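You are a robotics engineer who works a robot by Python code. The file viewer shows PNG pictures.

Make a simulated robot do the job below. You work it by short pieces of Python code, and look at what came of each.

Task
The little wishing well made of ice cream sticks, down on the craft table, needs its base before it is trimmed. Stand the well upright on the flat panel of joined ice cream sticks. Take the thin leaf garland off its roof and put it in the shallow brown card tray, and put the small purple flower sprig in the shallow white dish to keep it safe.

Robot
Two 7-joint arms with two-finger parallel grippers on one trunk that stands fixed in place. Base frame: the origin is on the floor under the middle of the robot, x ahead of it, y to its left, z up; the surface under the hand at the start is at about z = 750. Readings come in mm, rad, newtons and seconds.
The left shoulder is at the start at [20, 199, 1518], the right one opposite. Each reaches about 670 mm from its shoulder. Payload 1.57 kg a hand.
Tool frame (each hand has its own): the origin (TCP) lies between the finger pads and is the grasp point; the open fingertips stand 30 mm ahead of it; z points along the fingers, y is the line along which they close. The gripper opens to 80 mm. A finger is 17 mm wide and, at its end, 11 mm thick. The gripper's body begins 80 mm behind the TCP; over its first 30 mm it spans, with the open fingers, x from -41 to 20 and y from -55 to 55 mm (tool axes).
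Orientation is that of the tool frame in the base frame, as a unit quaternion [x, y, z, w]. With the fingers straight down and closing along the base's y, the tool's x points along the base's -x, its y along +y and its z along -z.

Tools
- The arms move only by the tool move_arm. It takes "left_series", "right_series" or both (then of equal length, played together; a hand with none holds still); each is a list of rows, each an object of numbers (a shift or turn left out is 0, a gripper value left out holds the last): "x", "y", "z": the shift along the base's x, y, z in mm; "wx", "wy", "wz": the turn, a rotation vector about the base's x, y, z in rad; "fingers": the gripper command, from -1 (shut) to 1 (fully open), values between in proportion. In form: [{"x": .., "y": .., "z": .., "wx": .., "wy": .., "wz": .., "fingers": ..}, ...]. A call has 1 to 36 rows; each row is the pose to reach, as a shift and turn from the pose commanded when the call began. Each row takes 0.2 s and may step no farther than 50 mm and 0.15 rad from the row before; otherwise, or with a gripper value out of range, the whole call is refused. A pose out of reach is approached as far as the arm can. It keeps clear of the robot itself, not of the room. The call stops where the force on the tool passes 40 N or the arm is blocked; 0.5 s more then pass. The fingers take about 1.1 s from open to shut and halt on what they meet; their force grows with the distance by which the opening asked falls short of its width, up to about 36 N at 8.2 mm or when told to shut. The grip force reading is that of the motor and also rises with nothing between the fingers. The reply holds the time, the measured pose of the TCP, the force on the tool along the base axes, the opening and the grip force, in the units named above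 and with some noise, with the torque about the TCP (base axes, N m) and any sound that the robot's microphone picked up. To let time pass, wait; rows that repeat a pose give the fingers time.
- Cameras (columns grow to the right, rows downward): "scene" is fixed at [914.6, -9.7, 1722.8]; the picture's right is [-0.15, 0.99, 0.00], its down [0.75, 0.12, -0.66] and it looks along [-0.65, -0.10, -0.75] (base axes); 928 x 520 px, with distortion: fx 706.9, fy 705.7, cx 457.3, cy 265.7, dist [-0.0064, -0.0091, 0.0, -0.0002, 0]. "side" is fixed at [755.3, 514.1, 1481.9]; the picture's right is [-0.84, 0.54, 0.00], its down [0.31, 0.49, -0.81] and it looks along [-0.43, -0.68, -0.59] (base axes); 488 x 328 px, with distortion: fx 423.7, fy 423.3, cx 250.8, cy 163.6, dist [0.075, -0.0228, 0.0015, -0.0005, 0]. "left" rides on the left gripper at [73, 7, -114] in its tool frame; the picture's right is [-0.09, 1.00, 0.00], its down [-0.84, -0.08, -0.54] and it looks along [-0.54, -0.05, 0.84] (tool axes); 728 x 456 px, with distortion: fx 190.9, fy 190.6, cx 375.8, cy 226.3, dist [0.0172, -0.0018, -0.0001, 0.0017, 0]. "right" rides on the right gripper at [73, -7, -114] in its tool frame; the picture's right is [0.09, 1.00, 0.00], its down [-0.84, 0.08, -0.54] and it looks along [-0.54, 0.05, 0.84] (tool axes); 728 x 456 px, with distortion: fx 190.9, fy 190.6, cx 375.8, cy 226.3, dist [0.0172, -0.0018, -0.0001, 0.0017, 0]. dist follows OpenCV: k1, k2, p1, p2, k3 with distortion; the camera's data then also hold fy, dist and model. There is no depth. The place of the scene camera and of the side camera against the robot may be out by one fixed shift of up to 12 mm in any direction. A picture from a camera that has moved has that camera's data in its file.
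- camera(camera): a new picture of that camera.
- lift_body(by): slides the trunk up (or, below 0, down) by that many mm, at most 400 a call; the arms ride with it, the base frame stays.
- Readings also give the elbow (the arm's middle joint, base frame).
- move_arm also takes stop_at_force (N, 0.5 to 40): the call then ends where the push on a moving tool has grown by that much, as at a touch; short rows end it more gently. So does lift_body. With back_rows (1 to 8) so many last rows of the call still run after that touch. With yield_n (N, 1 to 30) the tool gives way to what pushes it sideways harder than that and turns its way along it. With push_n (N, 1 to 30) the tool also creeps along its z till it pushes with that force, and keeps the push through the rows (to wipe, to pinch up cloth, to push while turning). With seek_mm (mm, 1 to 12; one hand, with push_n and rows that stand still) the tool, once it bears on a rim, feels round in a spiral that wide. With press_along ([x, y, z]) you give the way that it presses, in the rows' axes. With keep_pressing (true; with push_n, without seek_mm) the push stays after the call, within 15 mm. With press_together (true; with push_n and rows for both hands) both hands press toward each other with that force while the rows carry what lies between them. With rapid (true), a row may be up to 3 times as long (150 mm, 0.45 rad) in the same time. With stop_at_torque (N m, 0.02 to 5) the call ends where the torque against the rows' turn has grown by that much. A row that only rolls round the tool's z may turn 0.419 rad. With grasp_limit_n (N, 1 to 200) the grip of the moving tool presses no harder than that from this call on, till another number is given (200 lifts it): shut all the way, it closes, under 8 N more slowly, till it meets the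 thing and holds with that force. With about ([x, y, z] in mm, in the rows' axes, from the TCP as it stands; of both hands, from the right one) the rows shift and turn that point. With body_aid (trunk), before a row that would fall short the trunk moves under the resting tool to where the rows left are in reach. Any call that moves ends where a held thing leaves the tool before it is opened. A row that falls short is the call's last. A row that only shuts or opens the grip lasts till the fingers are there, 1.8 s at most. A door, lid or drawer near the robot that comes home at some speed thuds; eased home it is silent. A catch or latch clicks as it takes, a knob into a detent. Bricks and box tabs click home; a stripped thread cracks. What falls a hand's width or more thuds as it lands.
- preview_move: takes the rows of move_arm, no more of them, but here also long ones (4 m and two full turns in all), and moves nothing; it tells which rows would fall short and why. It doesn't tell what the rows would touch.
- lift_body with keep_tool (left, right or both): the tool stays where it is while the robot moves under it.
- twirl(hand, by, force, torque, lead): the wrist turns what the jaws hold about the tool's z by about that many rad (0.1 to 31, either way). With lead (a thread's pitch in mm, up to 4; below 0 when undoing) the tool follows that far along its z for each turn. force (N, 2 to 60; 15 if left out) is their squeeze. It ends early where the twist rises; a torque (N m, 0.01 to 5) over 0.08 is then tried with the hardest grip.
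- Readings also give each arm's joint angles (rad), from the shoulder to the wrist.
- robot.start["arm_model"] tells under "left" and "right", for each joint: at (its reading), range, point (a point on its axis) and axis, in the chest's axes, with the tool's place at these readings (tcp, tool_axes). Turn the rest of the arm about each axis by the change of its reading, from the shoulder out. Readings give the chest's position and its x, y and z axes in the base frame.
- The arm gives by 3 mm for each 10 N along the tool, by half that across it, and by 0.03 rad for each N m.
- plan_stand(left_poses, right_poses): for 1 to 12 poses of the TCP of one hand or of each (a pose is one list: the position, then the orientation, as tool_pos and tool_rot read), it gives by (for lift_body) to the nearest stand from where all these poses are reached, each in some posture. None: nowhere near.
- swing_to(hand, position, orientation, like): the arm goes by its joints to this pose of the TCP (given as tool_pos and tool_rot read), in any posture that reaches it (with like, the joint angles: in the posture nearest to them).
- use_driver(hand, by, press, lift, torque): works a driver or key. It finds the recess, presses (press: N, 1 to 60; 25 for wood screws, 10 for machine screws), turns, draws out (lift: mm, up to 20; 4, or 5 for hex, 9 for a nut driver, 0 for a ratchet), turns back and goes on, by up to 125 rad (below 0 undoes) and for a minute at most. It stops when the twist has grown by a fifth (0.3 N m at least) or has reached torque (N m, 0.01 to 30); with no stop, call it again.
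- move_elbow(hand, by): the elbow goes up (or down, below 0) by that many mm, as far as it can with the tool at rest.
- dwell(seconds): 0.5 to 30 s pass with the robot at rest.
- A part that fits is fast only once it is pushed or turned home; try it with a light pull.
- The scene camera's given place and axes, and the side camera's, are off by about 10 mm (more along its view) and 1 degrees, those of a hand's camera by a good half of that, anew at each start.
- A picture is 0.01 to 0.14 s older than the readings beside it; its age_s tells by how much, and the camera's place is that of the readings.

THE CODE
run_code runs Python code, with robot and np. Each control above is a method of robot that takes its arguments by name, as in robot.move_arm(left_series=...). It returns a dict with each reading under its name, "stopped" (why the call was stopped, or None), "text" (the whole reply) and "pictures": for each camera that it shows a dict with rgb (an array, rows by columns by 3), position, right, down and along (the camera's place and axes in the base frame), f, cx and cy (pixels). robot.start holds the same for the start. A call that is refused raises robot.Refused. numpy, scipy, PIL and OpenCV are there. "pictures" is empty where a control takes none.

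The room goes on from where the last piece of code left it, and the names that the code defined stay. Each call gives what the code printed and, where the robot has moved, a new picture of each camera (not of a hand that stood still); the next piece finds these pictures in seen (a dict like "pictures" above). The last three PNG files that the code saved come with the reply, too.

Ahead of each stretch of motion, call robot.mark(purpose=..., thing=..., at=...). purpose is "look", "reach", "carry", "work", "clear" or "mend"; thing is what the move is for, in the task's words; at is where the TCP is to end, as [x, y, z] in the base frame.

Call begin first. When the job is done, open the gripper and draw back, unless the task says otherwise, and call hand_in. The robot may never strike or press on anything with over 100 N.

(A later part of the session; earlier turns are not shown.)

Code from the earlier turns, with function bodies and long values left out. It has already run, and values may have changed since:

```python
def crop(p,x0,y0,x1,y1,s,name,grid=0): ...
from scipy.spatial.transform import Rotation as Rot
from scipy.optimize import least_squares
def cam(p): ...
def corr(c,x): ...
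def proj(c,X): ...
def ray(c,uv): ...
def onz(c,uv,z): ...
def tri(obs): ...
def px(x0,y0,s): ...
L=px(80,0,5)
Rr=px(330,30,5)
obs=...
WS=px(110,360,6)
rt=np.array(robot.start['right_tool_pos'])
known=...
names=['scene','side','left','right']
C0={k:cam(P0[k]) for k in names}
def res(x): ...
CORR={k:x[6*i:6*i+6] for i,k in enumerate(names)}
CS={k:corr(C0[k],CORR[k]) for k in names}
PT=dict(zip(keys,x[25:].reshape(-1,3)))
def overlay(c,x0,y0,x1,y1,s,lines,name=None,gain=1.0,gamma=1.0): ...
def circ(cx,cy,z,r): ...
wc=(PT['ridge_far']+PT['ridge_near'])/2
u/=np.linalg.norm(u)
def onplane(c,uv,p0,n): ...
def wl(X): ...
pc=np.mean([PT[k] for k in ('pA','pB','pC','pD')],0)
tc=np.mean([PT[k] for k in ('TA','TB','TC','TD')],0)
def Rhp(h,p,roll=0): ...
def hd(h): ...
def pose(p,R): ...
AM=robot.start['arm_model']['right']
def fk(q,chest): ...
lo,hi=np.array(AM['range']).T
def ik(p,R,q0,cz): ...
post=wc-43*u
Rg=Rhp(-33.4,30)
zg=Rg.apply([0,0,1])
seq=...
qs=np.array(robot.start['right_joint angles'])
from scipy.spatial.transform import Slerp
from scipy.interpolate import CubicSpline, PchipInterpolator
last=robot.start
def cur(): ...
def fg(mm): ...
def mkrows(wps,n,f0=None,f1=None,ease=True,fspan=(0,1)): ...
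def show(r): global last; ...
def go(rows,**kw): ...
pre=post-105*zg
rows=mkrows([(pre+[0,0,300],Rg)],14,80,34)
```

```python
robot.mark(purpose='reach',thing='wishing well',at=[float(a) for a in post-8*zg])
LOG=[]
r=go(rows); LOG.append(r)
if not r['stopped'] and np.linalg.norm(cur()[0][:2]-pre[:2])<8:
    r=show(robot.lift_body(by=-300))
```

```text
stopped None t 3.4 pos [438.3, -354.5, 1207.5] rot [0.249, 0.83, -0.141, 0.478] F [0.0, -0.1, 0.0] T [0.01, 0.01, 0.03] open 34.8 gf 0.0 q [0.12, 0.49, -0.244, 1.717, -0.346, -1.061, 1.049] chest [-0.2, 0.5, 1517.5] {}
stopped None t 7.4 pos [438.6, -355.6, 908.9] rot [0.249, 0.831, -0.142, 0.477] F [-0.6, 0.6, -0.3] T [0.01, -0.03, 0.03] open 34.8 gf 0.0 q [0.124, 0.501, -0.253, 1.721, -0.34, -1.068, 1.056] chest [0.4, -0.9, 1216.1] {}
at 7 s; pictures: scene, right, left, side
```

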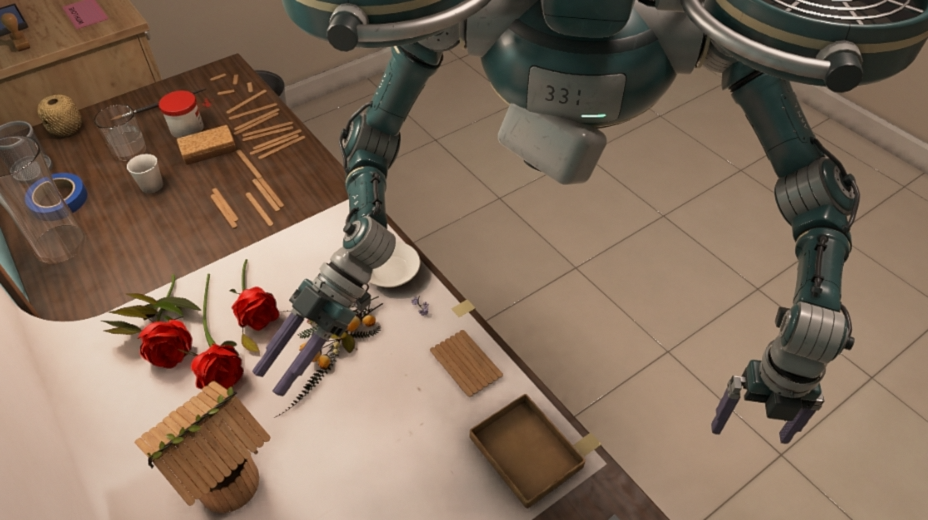

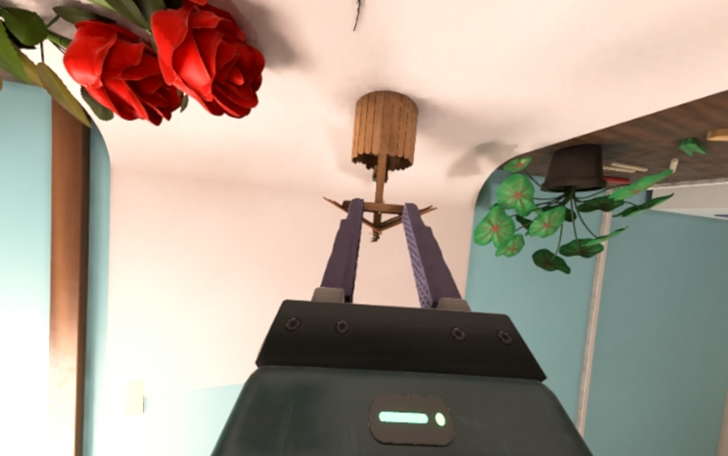

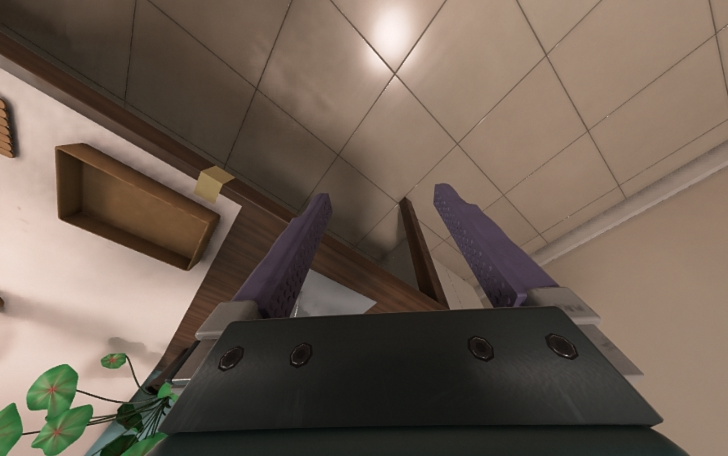

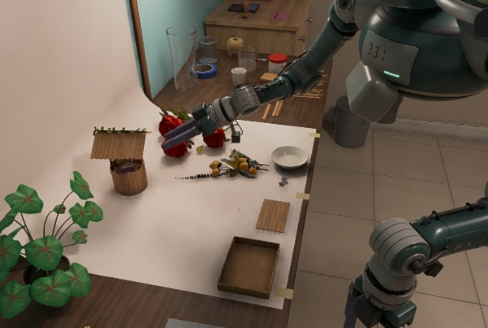

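```python
def snap(k,n=4):
    ps=[robot.camera(camera=k) for i in range(n)]
    pp=[p['pictures'][k] for p in ps]; p=dict(pp[0]); p['rgb']=np.mean([a['rgb'] for a in pp],0).round().astype(np.uint8)
    for f in ('position','right','down','along'): p[f]=np.mean([a[f] for a in pp],0)
    c=corr(cam(p),CORR[k]); c['raw']=cam(p); c['name']=k
    if 'right_tool_pos' in ps[0]:
        c['tp']=np.mean([a['right_tool_pos'] for a in ps],0); c['tR']=Rot.from_quat([a['right_tool_rot'] for a in ps]).mean()
    else: c['tp'],c['tR']=cur()
    return c
def fingers(p,R,op):
    out=[]
    for s in (-1,1):
        out.append(p+R.apply([[-8.5,s*op/2,-30],[-8.5,s*op/2,30],[8.5,s*op/2,30],[8.5,s*op/2,-30]]))
    return out
def well_lines(c0,u,dz=0):
    v=np.array([-u[1],u[0],0]); W=lambda a:np.array([[c0[0],c0[1],0]+x*u+y*v+[0,0,z+dz] for x,y,z in a])
    return [circ(c0[0],c0[1],750.5+dz,43),circ(c0[0],c0[1],827+dz,43),W([(-43,-5,827),(-43,-5,884),(-43,5,884),(-43,5,827)]),W([(-62,-66,885),(-62,0,919),(-62,66,885),(62,66,885),(62,0,919),(62,-66,885),(-62,-66,885)])]
V1={k:snap(k) for k in names}
c=V1['right']; print(c['tp'])
overlay(c,310,80,450,260,6,well_lines(wc,u)+fingers(c['tp'],c['tR'],34.8),'a.png')
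crop(c,340,140,420,260,9,'b.png',10)
overlay(V1['scene'],120,290,340,520,4,well_lines(wc,u)+fingers(c['tp'],c['tR'],34.8),'c.png');
```

```text
[ 438.6 -355.6  908.9]
at 7 s; pictures: a.png, b.png, c.png
```

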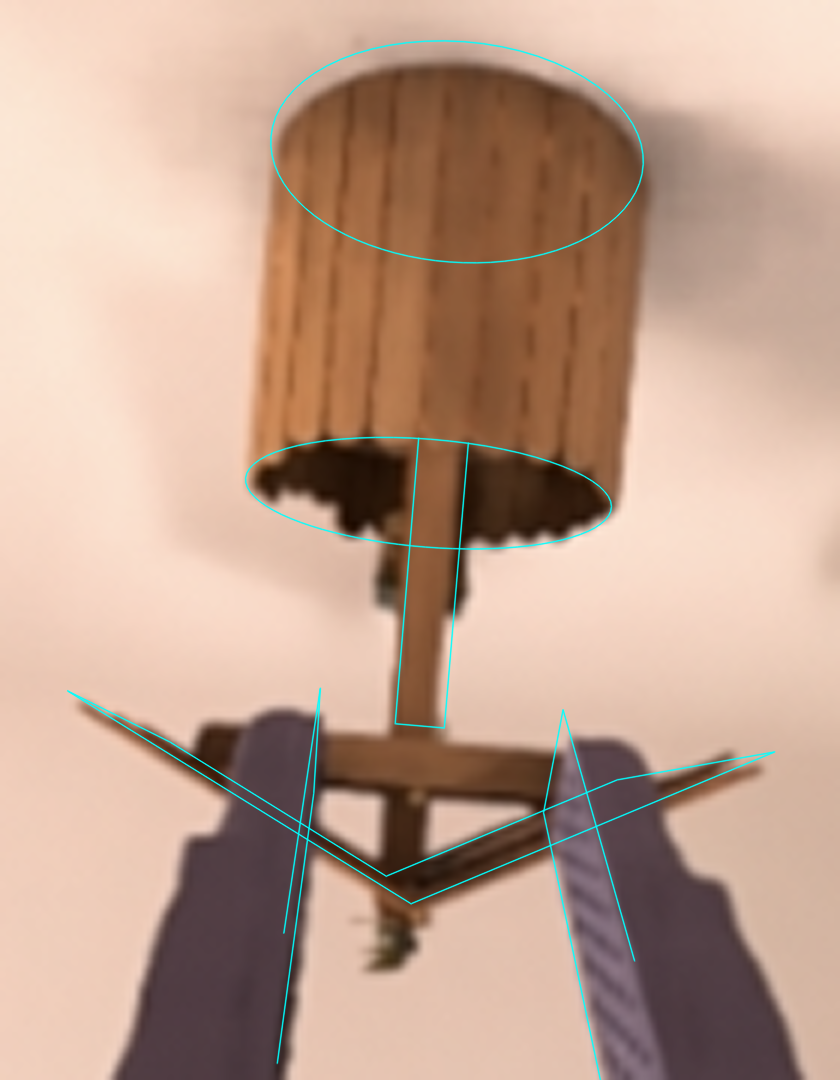

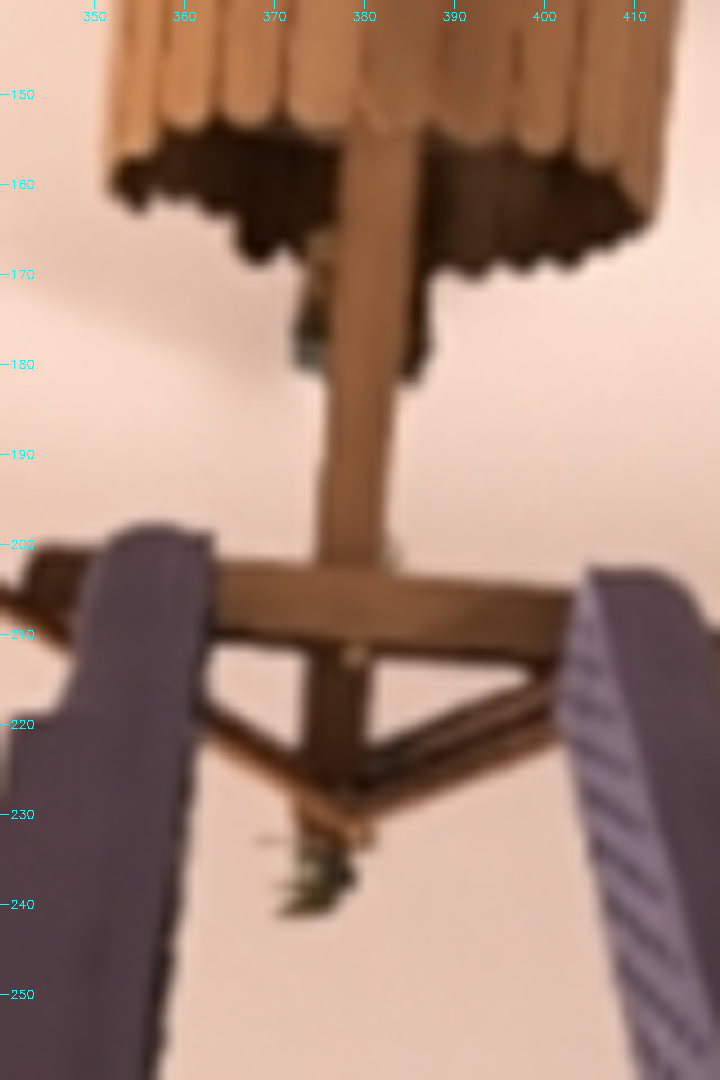

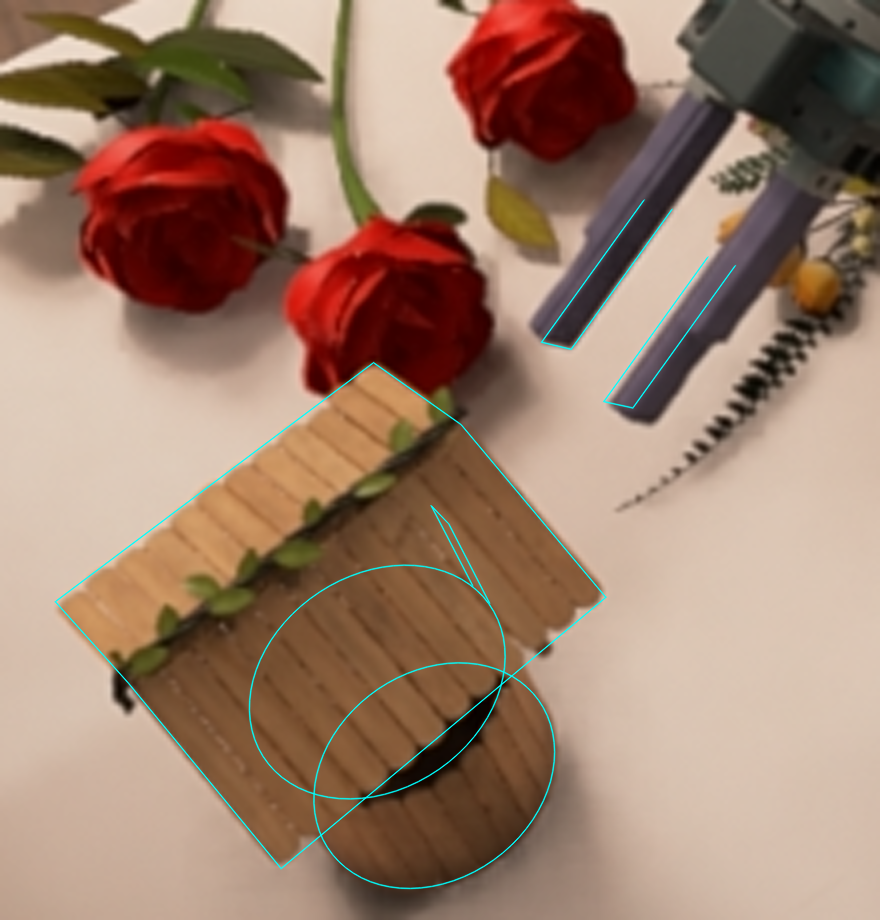

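```python
VIEWS={k:(k,C0[k]) for k in names}
VIEWS['r1']=('right',V1['right']['raw']); VIEWS['l1']=('left',V1['left']['raw'])
A1=px(310,80,6); B1=px(340,140,9)
obs['eave_near']['r1']=A1(765,770); obs['eave2_near']['r1']=A1(75,703); obs['ridge_near']['r1']=B1(338,822)
obs['fern']=dict(scene=WS(980,348),left=L(227,864),r1=np.array([354.3,30.5]))
tp,tR=V1['right']['tp'],V1['right']['tR']; R0=Rot.from_quat(robot.start['right_tool_rot'])
known+=[('r1',tp+tR.apply([8,-17.4,30]),B1(213,533)),('r1',tp+tR.apply([8,17.4,30]),B1(585,565)),('r1',tp+tR.apply([-8,17.4,30]),B1(555,715)),
 ('right',rt+R0.apply([8,40,30]),Rr(505,876)),('right',rt+R0.apply([-8,40,30]),Rr(483,953)),('right',rt+R0.apply([8,-40,30]),Rr(38,832))]
C1=px(120,290,4)
known+=[('scene',tp+tR.apply([8,-17.4,30]),C1(571,348)),('scene',tp+tR.apply([-8,17.4,30]),C1(608,405))]
def BA(verbose=True):
    global CORR,PT,CS,ZT
    keys=list(obs)
    X0=np.array([tri([(corr(VIEWS[k][1],CORR[VIEWS[k][0]]),uv) for k,uv in obs[n].items()])[0] for n in keys])
    def cams(x): return {vn:corr(c,x[6*names.index(k):6*names.index(k)+6]) for vn,(k,c) in VIEWS.items()}
    def res(x):
        cs=cams(x); zt=x[24]; X=x[25:].reshape(-1,3); r=[]
        for n,Xi in zip(keys,X):
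            for k,uv in obs[n].items(): r+=list((proj(cs[k],Xi)[0]-uv)/(0.5 if n[0] in 'tpT' else 1.0))
            if n[0]=='t': r.append((Xi[2]-zt)/0.5)
        for k,Xi,uv in known: r+=list((proj(cs[k],Xi)[0]-uv)/1.0)
        for i,k in enumerate(names):
            s=1 if i<2 else 0.55
            r+=list(x[6*i:6*i+3]/(10*s)); r+=list(x[6*i+3:6*i+6]/(0.015*s))
        r.append((zt-750.3)/2)
        return np.array(r)
    sol=least_squares(res,np.r_[np.concatenate([CORR[k] for k in names]),750,X0.ravel()],loss='soft_l1',x_scale='jac')
    x=sol.x; CORR={k:x[6*i:6*i+6] for i,k in enumerate(names)}; ZT=x[24]
    for k in names: print(k,CORR[k][:3],np.degrees(CORR[k][3:]))
    print('zt',ZT,'rms',np.sqrt(np.mean(sol.fun**2)))
    CS=cams(x); PT=dict(zip(keys,x[25:].reshape(-1,3)))
    if verbose:
        for n in keys:
            if n[0]!='t': print(n,PT[n],round(max(np.abs(proj(CS[k],PT[n])[0]-uv).max() for k,uv in obs[n].items()),1))
        print([(k,(proj(CS[k],Xi)[0]-uv).round(1).tolist()) for k,Xi,uv in known])
BA()
wc=(PT['ridge_far']+PT['ridge_near'])/2
u=PT['ridge_far']-PT['ridge_near']+PT['eave_far']-PT['eave_near']; u[2]=0; u/=np.linalg.norm(u); v=np.array([-u[1],u[0],0]); print(wc,np.degrees(np.arctan2(u[1],u[0])))
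for q in [(340,200),(416,200),(325,430),(394,430),(380,125),(350,568)]: print(wl(onplane(CS['r1'],B1(*q),wc-42*u,u)))
for q in [(338,822),(297,830),(372,843),(330,875),(330,850),(330,900)]: print('ridge',wl(onplane(CS['r1'],B1(*q),wc-62*u,u)))
overlay(CS['r1'],310,80,450,260,6,well_lines(wc,u)+fingers(tp,tR,34.8),'a.png')
cc=dict(CS['side']); cc['rgb']=V1['side']['rgb']
overlay(cc,95,140,155,200,15,[[wc*[1,1,0]+[0,0,845]+k*u] for k in (-40,-20,0,20,40)],'b.png',gamma=0.5)
overlay(CS['left'],70,190,160,250,11,[[wc*[1,1,0]+[0,0,845]+k*u] for k in (-40,-20,0,20,40)],'c.png',gamma=0.5);
```

```text
scene [ -8.9  -0.9 -10.2] [-0.1 -0.9 -0.1]
side [ -7.2   6.9 -10.6] [ 0.2  0.2 -0.1]
left [-6.1  5.1  7.4] [-0.1  0.3 -0.3]
right [-6.  -3.3 -7.7] [-0.5  0.  -0.2]
zt 749.4143212874023 rms 0.5053966390580698
pA [ 227.  -135.6  753. ] 0.2
pB [ 276.  -184.5  753.8] 0.2
pC [ 355.4 -103.6  752.5] 0.6
pD [306.  -56.4 751.5] 0.6
TA [346.6 -17.7 772. ] 0.2
TB [421.6 -93.8 770.5] 0.2
TC [519.2   2.4 769.1] 0.2
TD [440.4  79.1 766.2] 1.3
eave_far [ 638.6 -407.2  886.3] 0.9
eave_near [ 533.7 -340.3  885.1] 1.1
ridge_far [ 601.9 -464.1  918.1] 0.8
ridge_near [ 498.3 -395.7  917.2] 0.8
eave2_near [ 463.4 -449.8  884.4] 1.8
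fern [ 439.4 -399.1  751.6] 1.0
[('scene', [0.1, -0.0]), ('scene', [-0.3, -0.1]), ('scene', [1.6, 0.6]), ('scene', [-0.2, 0.1]), ('scene', [0.1, -0.2]), ('side', [0.4, -0.0]), ('side', [0.6, -0.0]), ('side', [-0.9, -0.8]), ('side', [-0.3, 0.4]), ('side', [-0.3, 1.0]), ('r1', [0.6, 0.0]), ('r1', [-0.3, -0.0]), ('r1', [-0.1, -0.8]), ('right', [-0.5, -0.2]), ('right', [-0.5, 0.0]), ('right', [0.5, 0.4]), ('scene', [0.3, 0.3]), ('scene', [-0.4, -0.7])]
[ 550.1 -429.9  917.7] -32.98452123292456
[-42.   -5.3 834.9]
[-42.    4.9 834. ]
[-42.   -4.7 865.5]
[-42.    4.6 864.7]
[-42.   -0.7 824.6]
[-42.    0.2 883.7]
ridge [-62.    0.3 916.9]
ridge [-62.   -4.7 918.3]
ridge [-62.    4.8 919.2]
ridge [-62.   -0.2 923.6]
ridge [-62.   -0.4 920.5]
ridge [-62.    0.1 926.8]
at 7 s; pictures: a.png, b.png, c.png
```

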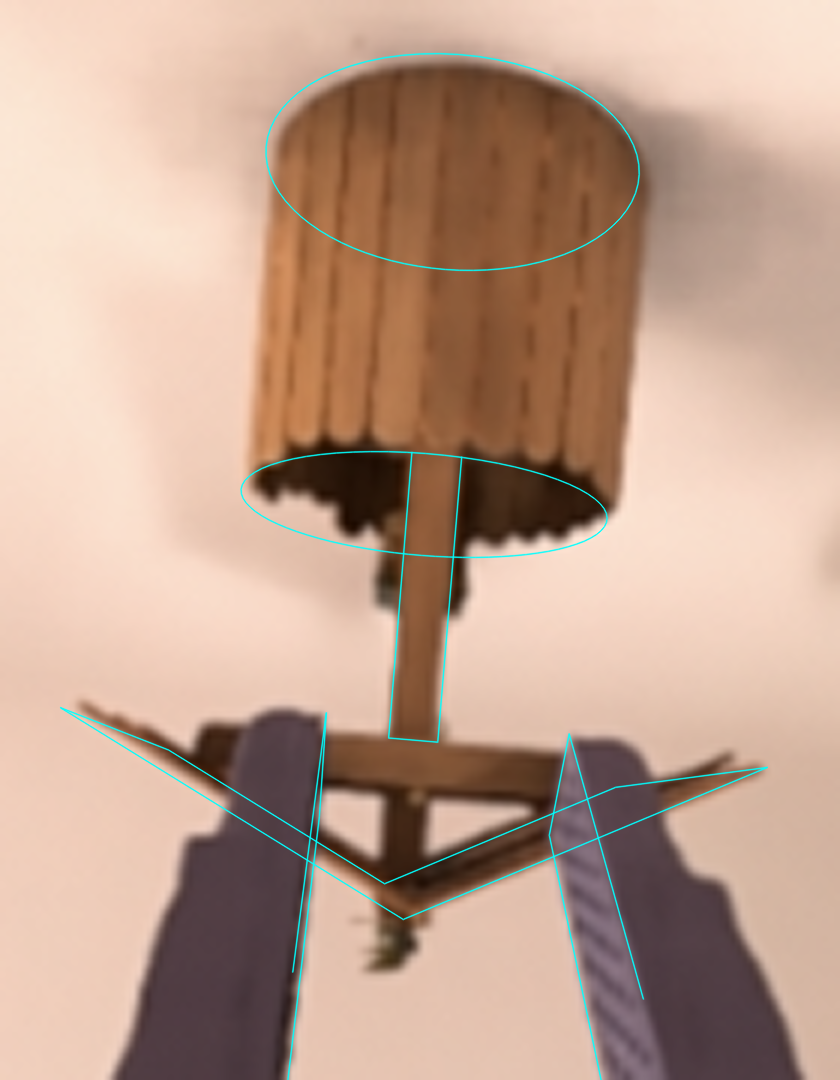

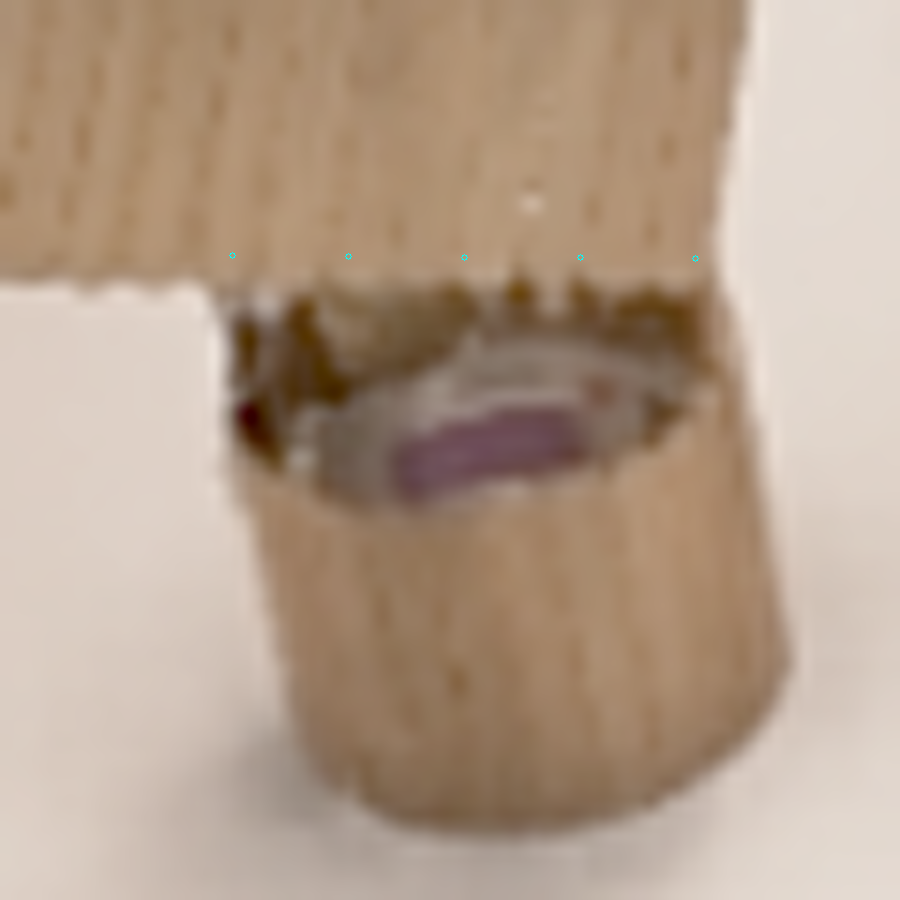

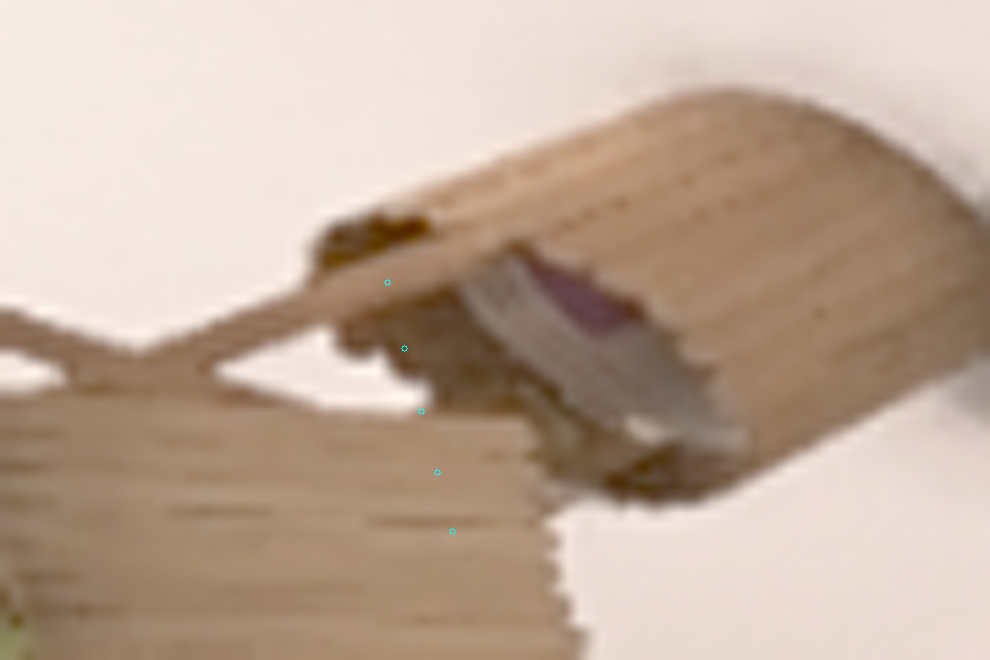

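```python
post=wc-40.5*u; post[2]=853
Rg=Rhp(-33.0,30); zg=Rg.apply([0,0,1]); gp=post-9*zg; print(gp)
robot.mark(purpose='reach',thing='wishing well',at=[float(a) for a in gp])
r=go(mkrows([(gp,Rg)],8))
V2={k:snap(k) for k in ('right','scene','side')}
c=V2['right']; print(c['tp'],wl(c['tp']))
overlay(c,290,60,470,340,4,well_lines(wc,u,-1.3)+fingers(c['tp'],c['tR'],34.8),'a.png')
crop(c,330,150,440,260,9,'b.png',10)
```

```text
[ 509.6 -403.6  857.5]
stopped None t 9.4 pos [511.5, -402.6, 857.7] rot [0.247, 0.83, -0.144, 0.478] F [-0.2, 0.2, -0.3] T [0.04, 0.0, 0.03] open 34.8 gf 0.2 q [0.497, 0.393, -0.288, 0.908, -0.457, -0.599, 1.148] chest [0.4, -0.9, 1216.5] {}
[ 511.5 -402.6  857.7] [-47.2   1.9 857.7]
at 9 s; pictures: scene, right, side, a.png, b.png
```

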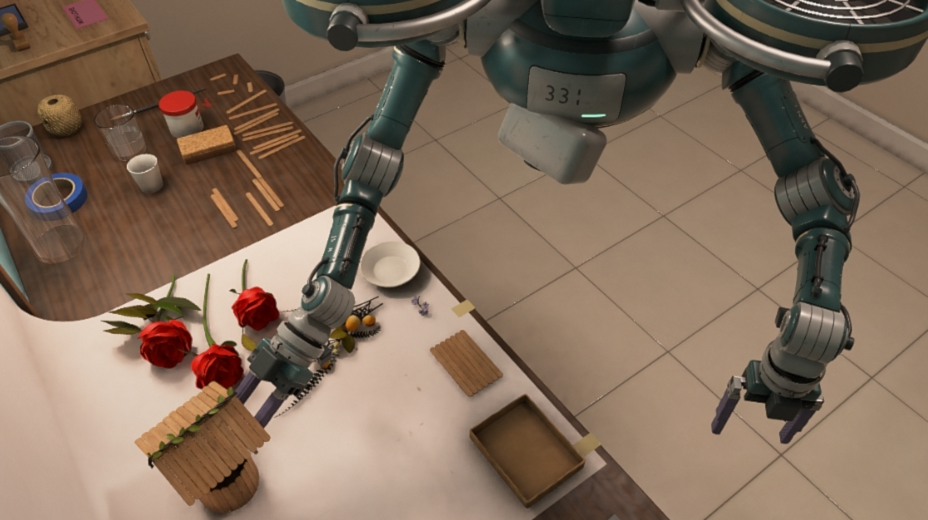

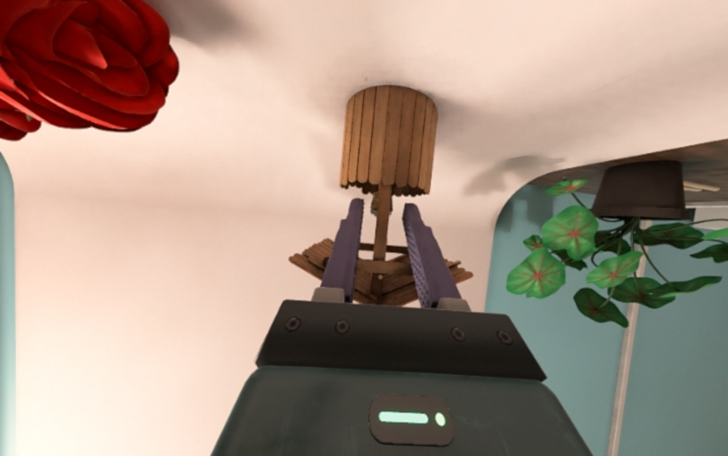

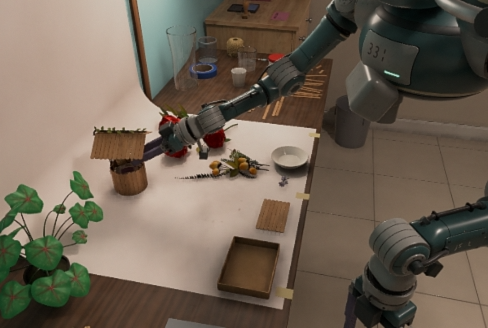

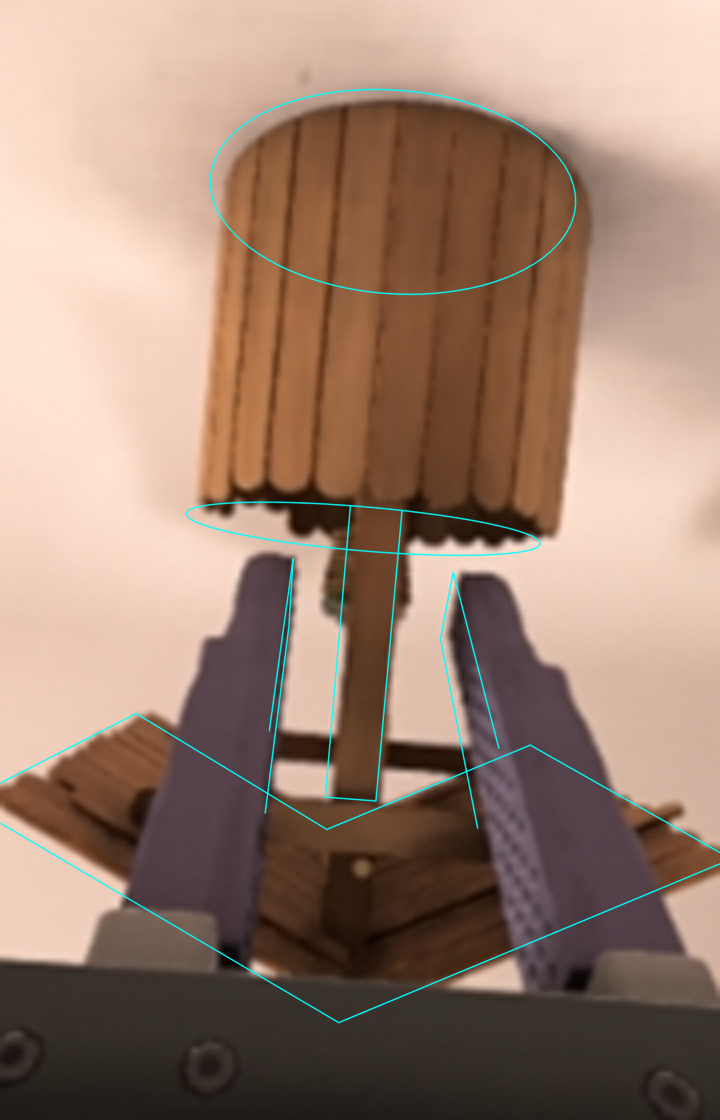

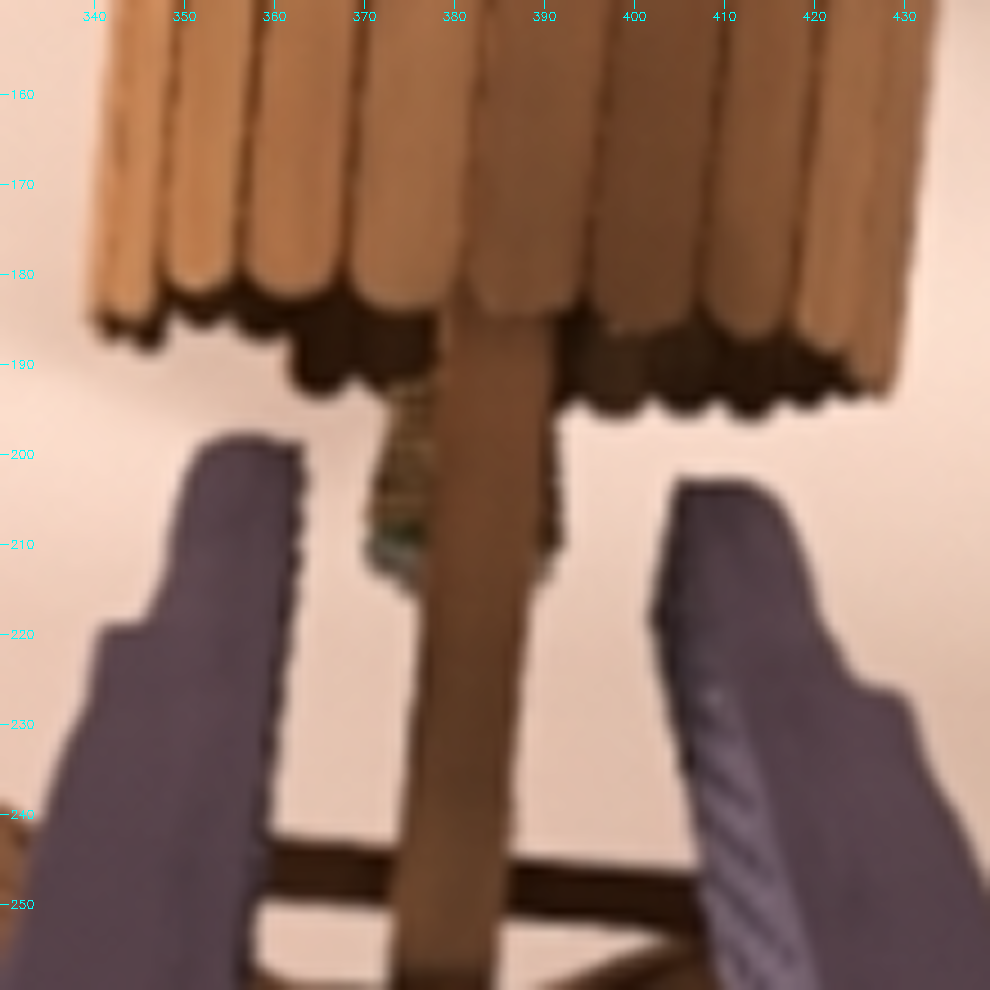

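```python
d=-1.4*v
r=go([dict(x=float(d[0]),y=float(d[1]),fingers=fg(24)),dict(x=float(d[0]),y=float(d[1]),fingers=-1)],grasp_limit_n=20)
print(r['text'])
V3={k:snap(k) for k in ('right','scene','side')}
c=V3['right']; print(c['tp'],wl(c['tp']))
crop(c,290,60,480,320,4,'a.png',10)
crop(V3['scene'],110,360,300,520,5,'b.png',10)
```

```text
stopped None t 11.1 pos [509.5, -403.1, 857.9] rot [0.247, 0.83, -0.144, 0.479] F [0.0, 0.9, -0.2] T [-0.03, -0.02, 0.02] open 9.2 gf 22.2 q [0.492, 0.396, -0.286, 0.915, -0.45, -0.599, 1.145] chest [0.4, -0.9, 1216.5] {}
time: 11.1
left_tool_pos: [397.8, 296.0, 862.1]
left_tool_rot: [0.0, 1.0, 0.0, 0.0]
left_contact_force: [0.4, -1.1, -0.1]
left_torque: [-0.01, 0.0, -0.03]
left_opening: 80.0
left_finger_force: 0.1
left_joint angles: [0.785, 0.634, -0.703, 1.145, 0.888, -1.581, 0.232]
left_elbow: [177.3, 324.9, 1087.1]
right_tool_pos: [509.5, -403.1, 857.9]
right_tool_rot: [0.247, 0.83, -0.144, 0.479]
right_contact_force: [0.0, 0.9, -0.2]
right_torque: [-0.03, -0.02, 0.02]
right_opening: 9.2
right_finger_force: 22.2
right_joint angles: [0.492, 0.396, -0.286, 0.915, -0.45, -0.599, 1.145]
right_elbow: [149.2, -284.4, 1032.0]
right joints allow a turn about the tool's z of: [5.76, -5.411]
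trunk travel left (down, up): [-593.0, 647.0]
chest position: [0.4, -0.9, 1216.5]
chest axes: [[1.0, 0.0, 0.0], [0.0, 1.0, 0.0], [0.0, 0.0, 1.0]]
[ 509.5 -403.1  857.9] [-48.6   0.4 857.9]
at 11 s; pictures: scene, right, side, a.png, b.png
```

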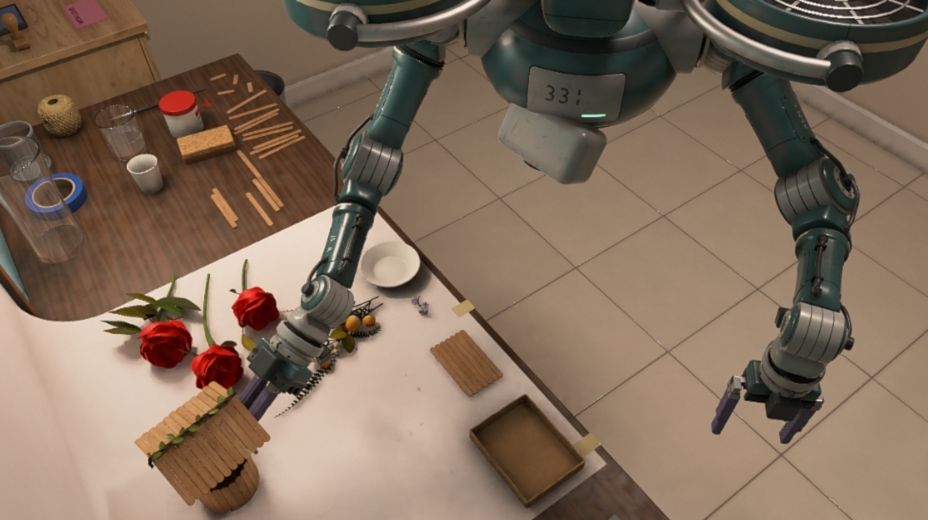

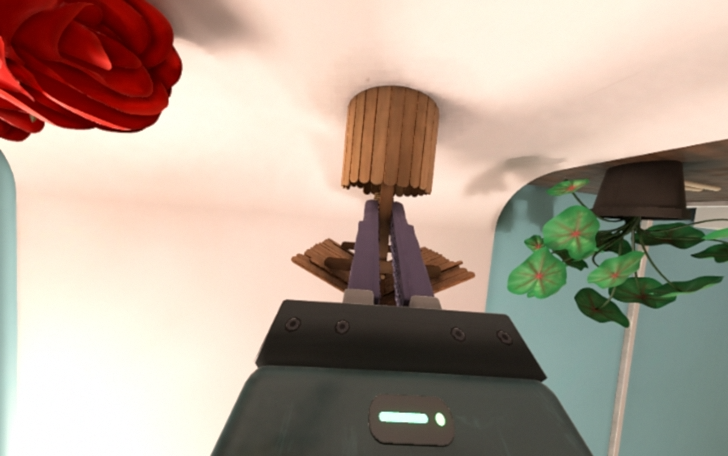

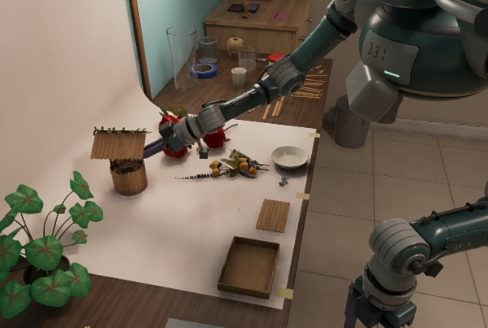

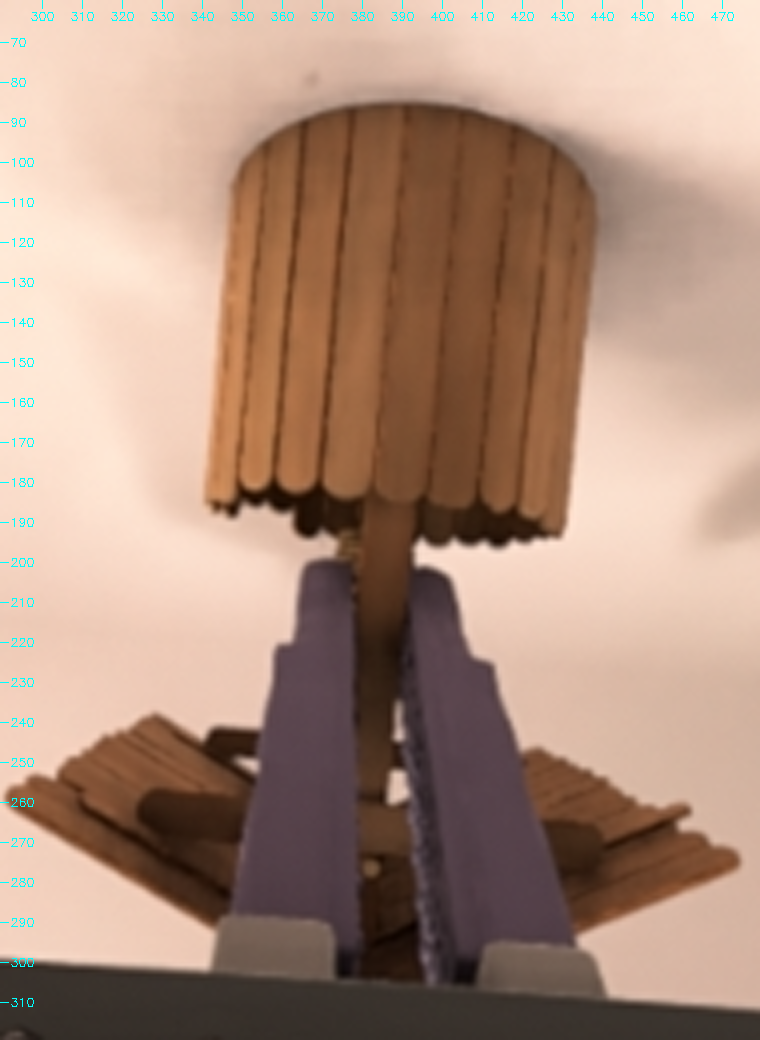

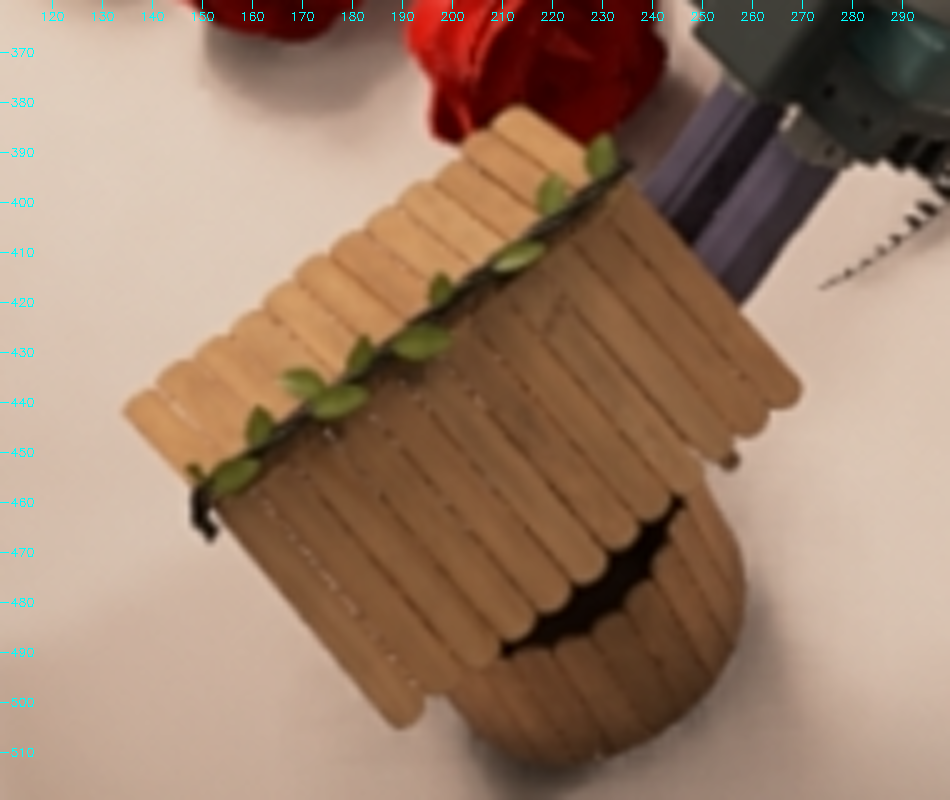

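```python
GP,GR=cur()
pc=np.mean([PT[k] for k in ('pA','pB','pC','pD')],0); tc=np.mean([PT[k] for k in ('TA','TB','TC','TD')],0)
for h in (10,18,25):
    R=Rot.from_rotvec([0,0,np.radians(h+33)])*GR; p=pc-48.6*hd(h); p[2]=GP[2]+3.5
    rows=mkrows([(GP+[0,0,35],GR),(p+[0,0,30],R),(p,R),(p-60*R.apply([0,0,1]),R)],30,ease=False)
    print(h,p,robot.preview_move(right_series=rows)['text'])
robot.mark(purpose='carry',thing='wishing well',at=[245.,-135.,861.5])
r=go(mkrows([(GP+[0,0,32],None)],6))
V4={k:snap(k) for k in ('right','scene','side')}
crop(V4['right'],290,60,480,320,4,'a.png',10)
crop(V4['scene'],100,350,290,510,5,'b.png',10)
```

```text
10 [ 243.3 -128.5  861.4] every row is in reach
18 [ 244.9 -135.   861.4] every row is in reach
25 [ 247.1 -140.6  861.4] every row is in reach
stopped None t 12.9 pos [508.9, -403.8, 888.6] rot [0.248, 0.828, -0.143, 0.482] F [1.1, -0.5, 0.7] T [0.0, -0.01, 0.02] open 9.2 gf 19.3 q [0.45, 0.45, -0.278, 1.119, -0.326, -0.73, 1.038] chest [0.4, -0.9, 1216.5] {}
at 13 s; pictures: scene, right, side, a.png, b.png
```

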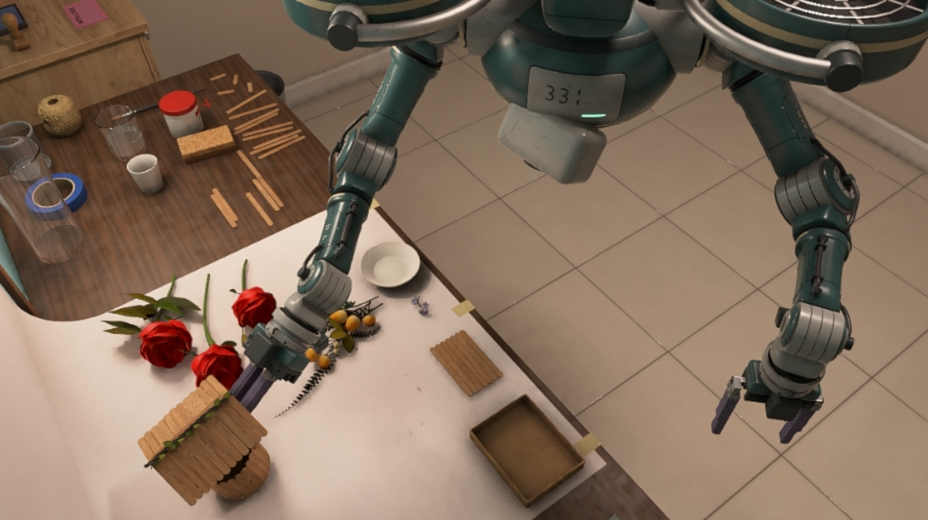

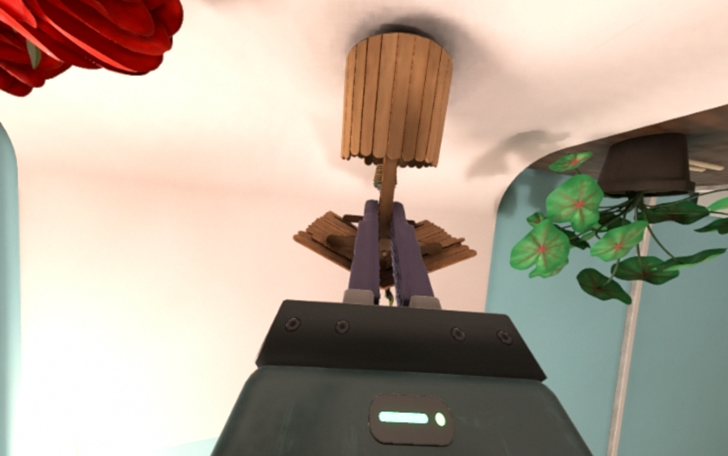

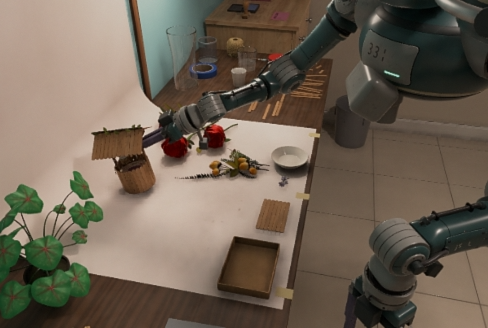

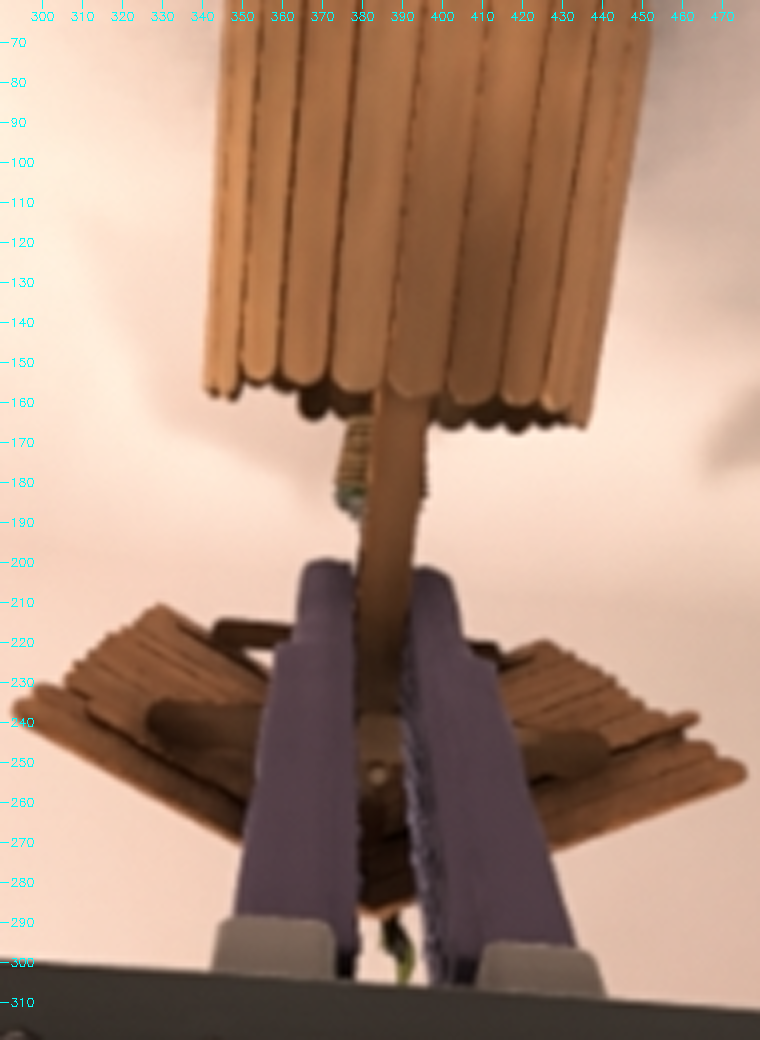

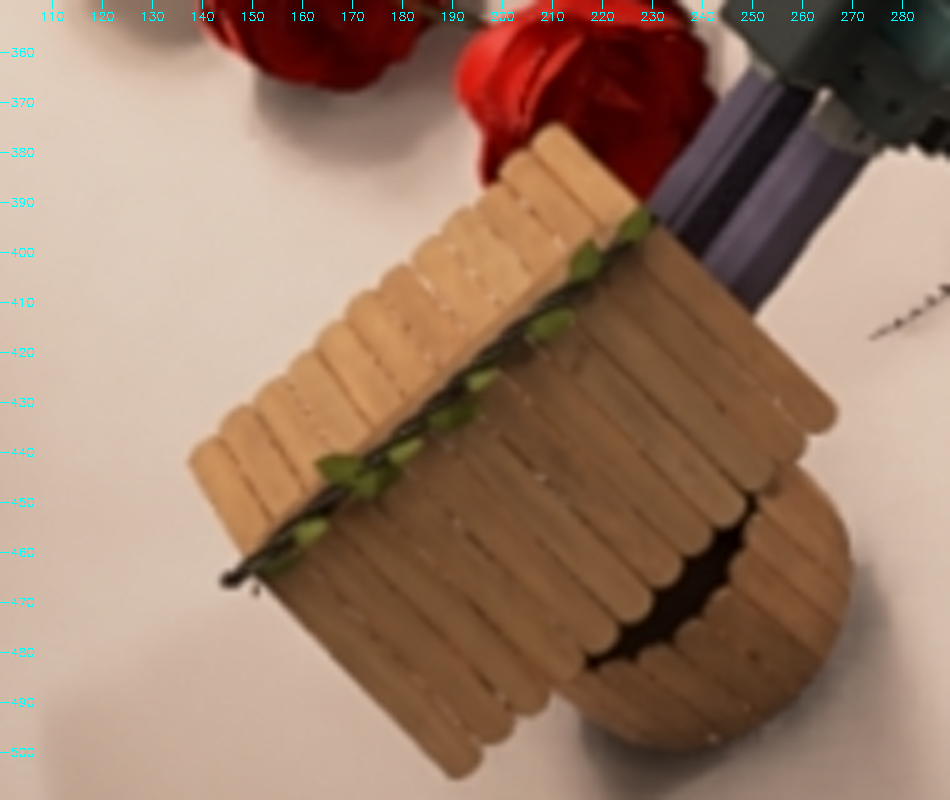

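```python
crop(V3['right'],280,20,490,320,3,'a.png',20)
crop(V4['right'],280,20,490,320,3,'b.png',20)
crop(V4['side'],80,110,180,210,9,'c.png',10)
```

```text
at 13 s; pictures: a.png, b.png, c.png
```

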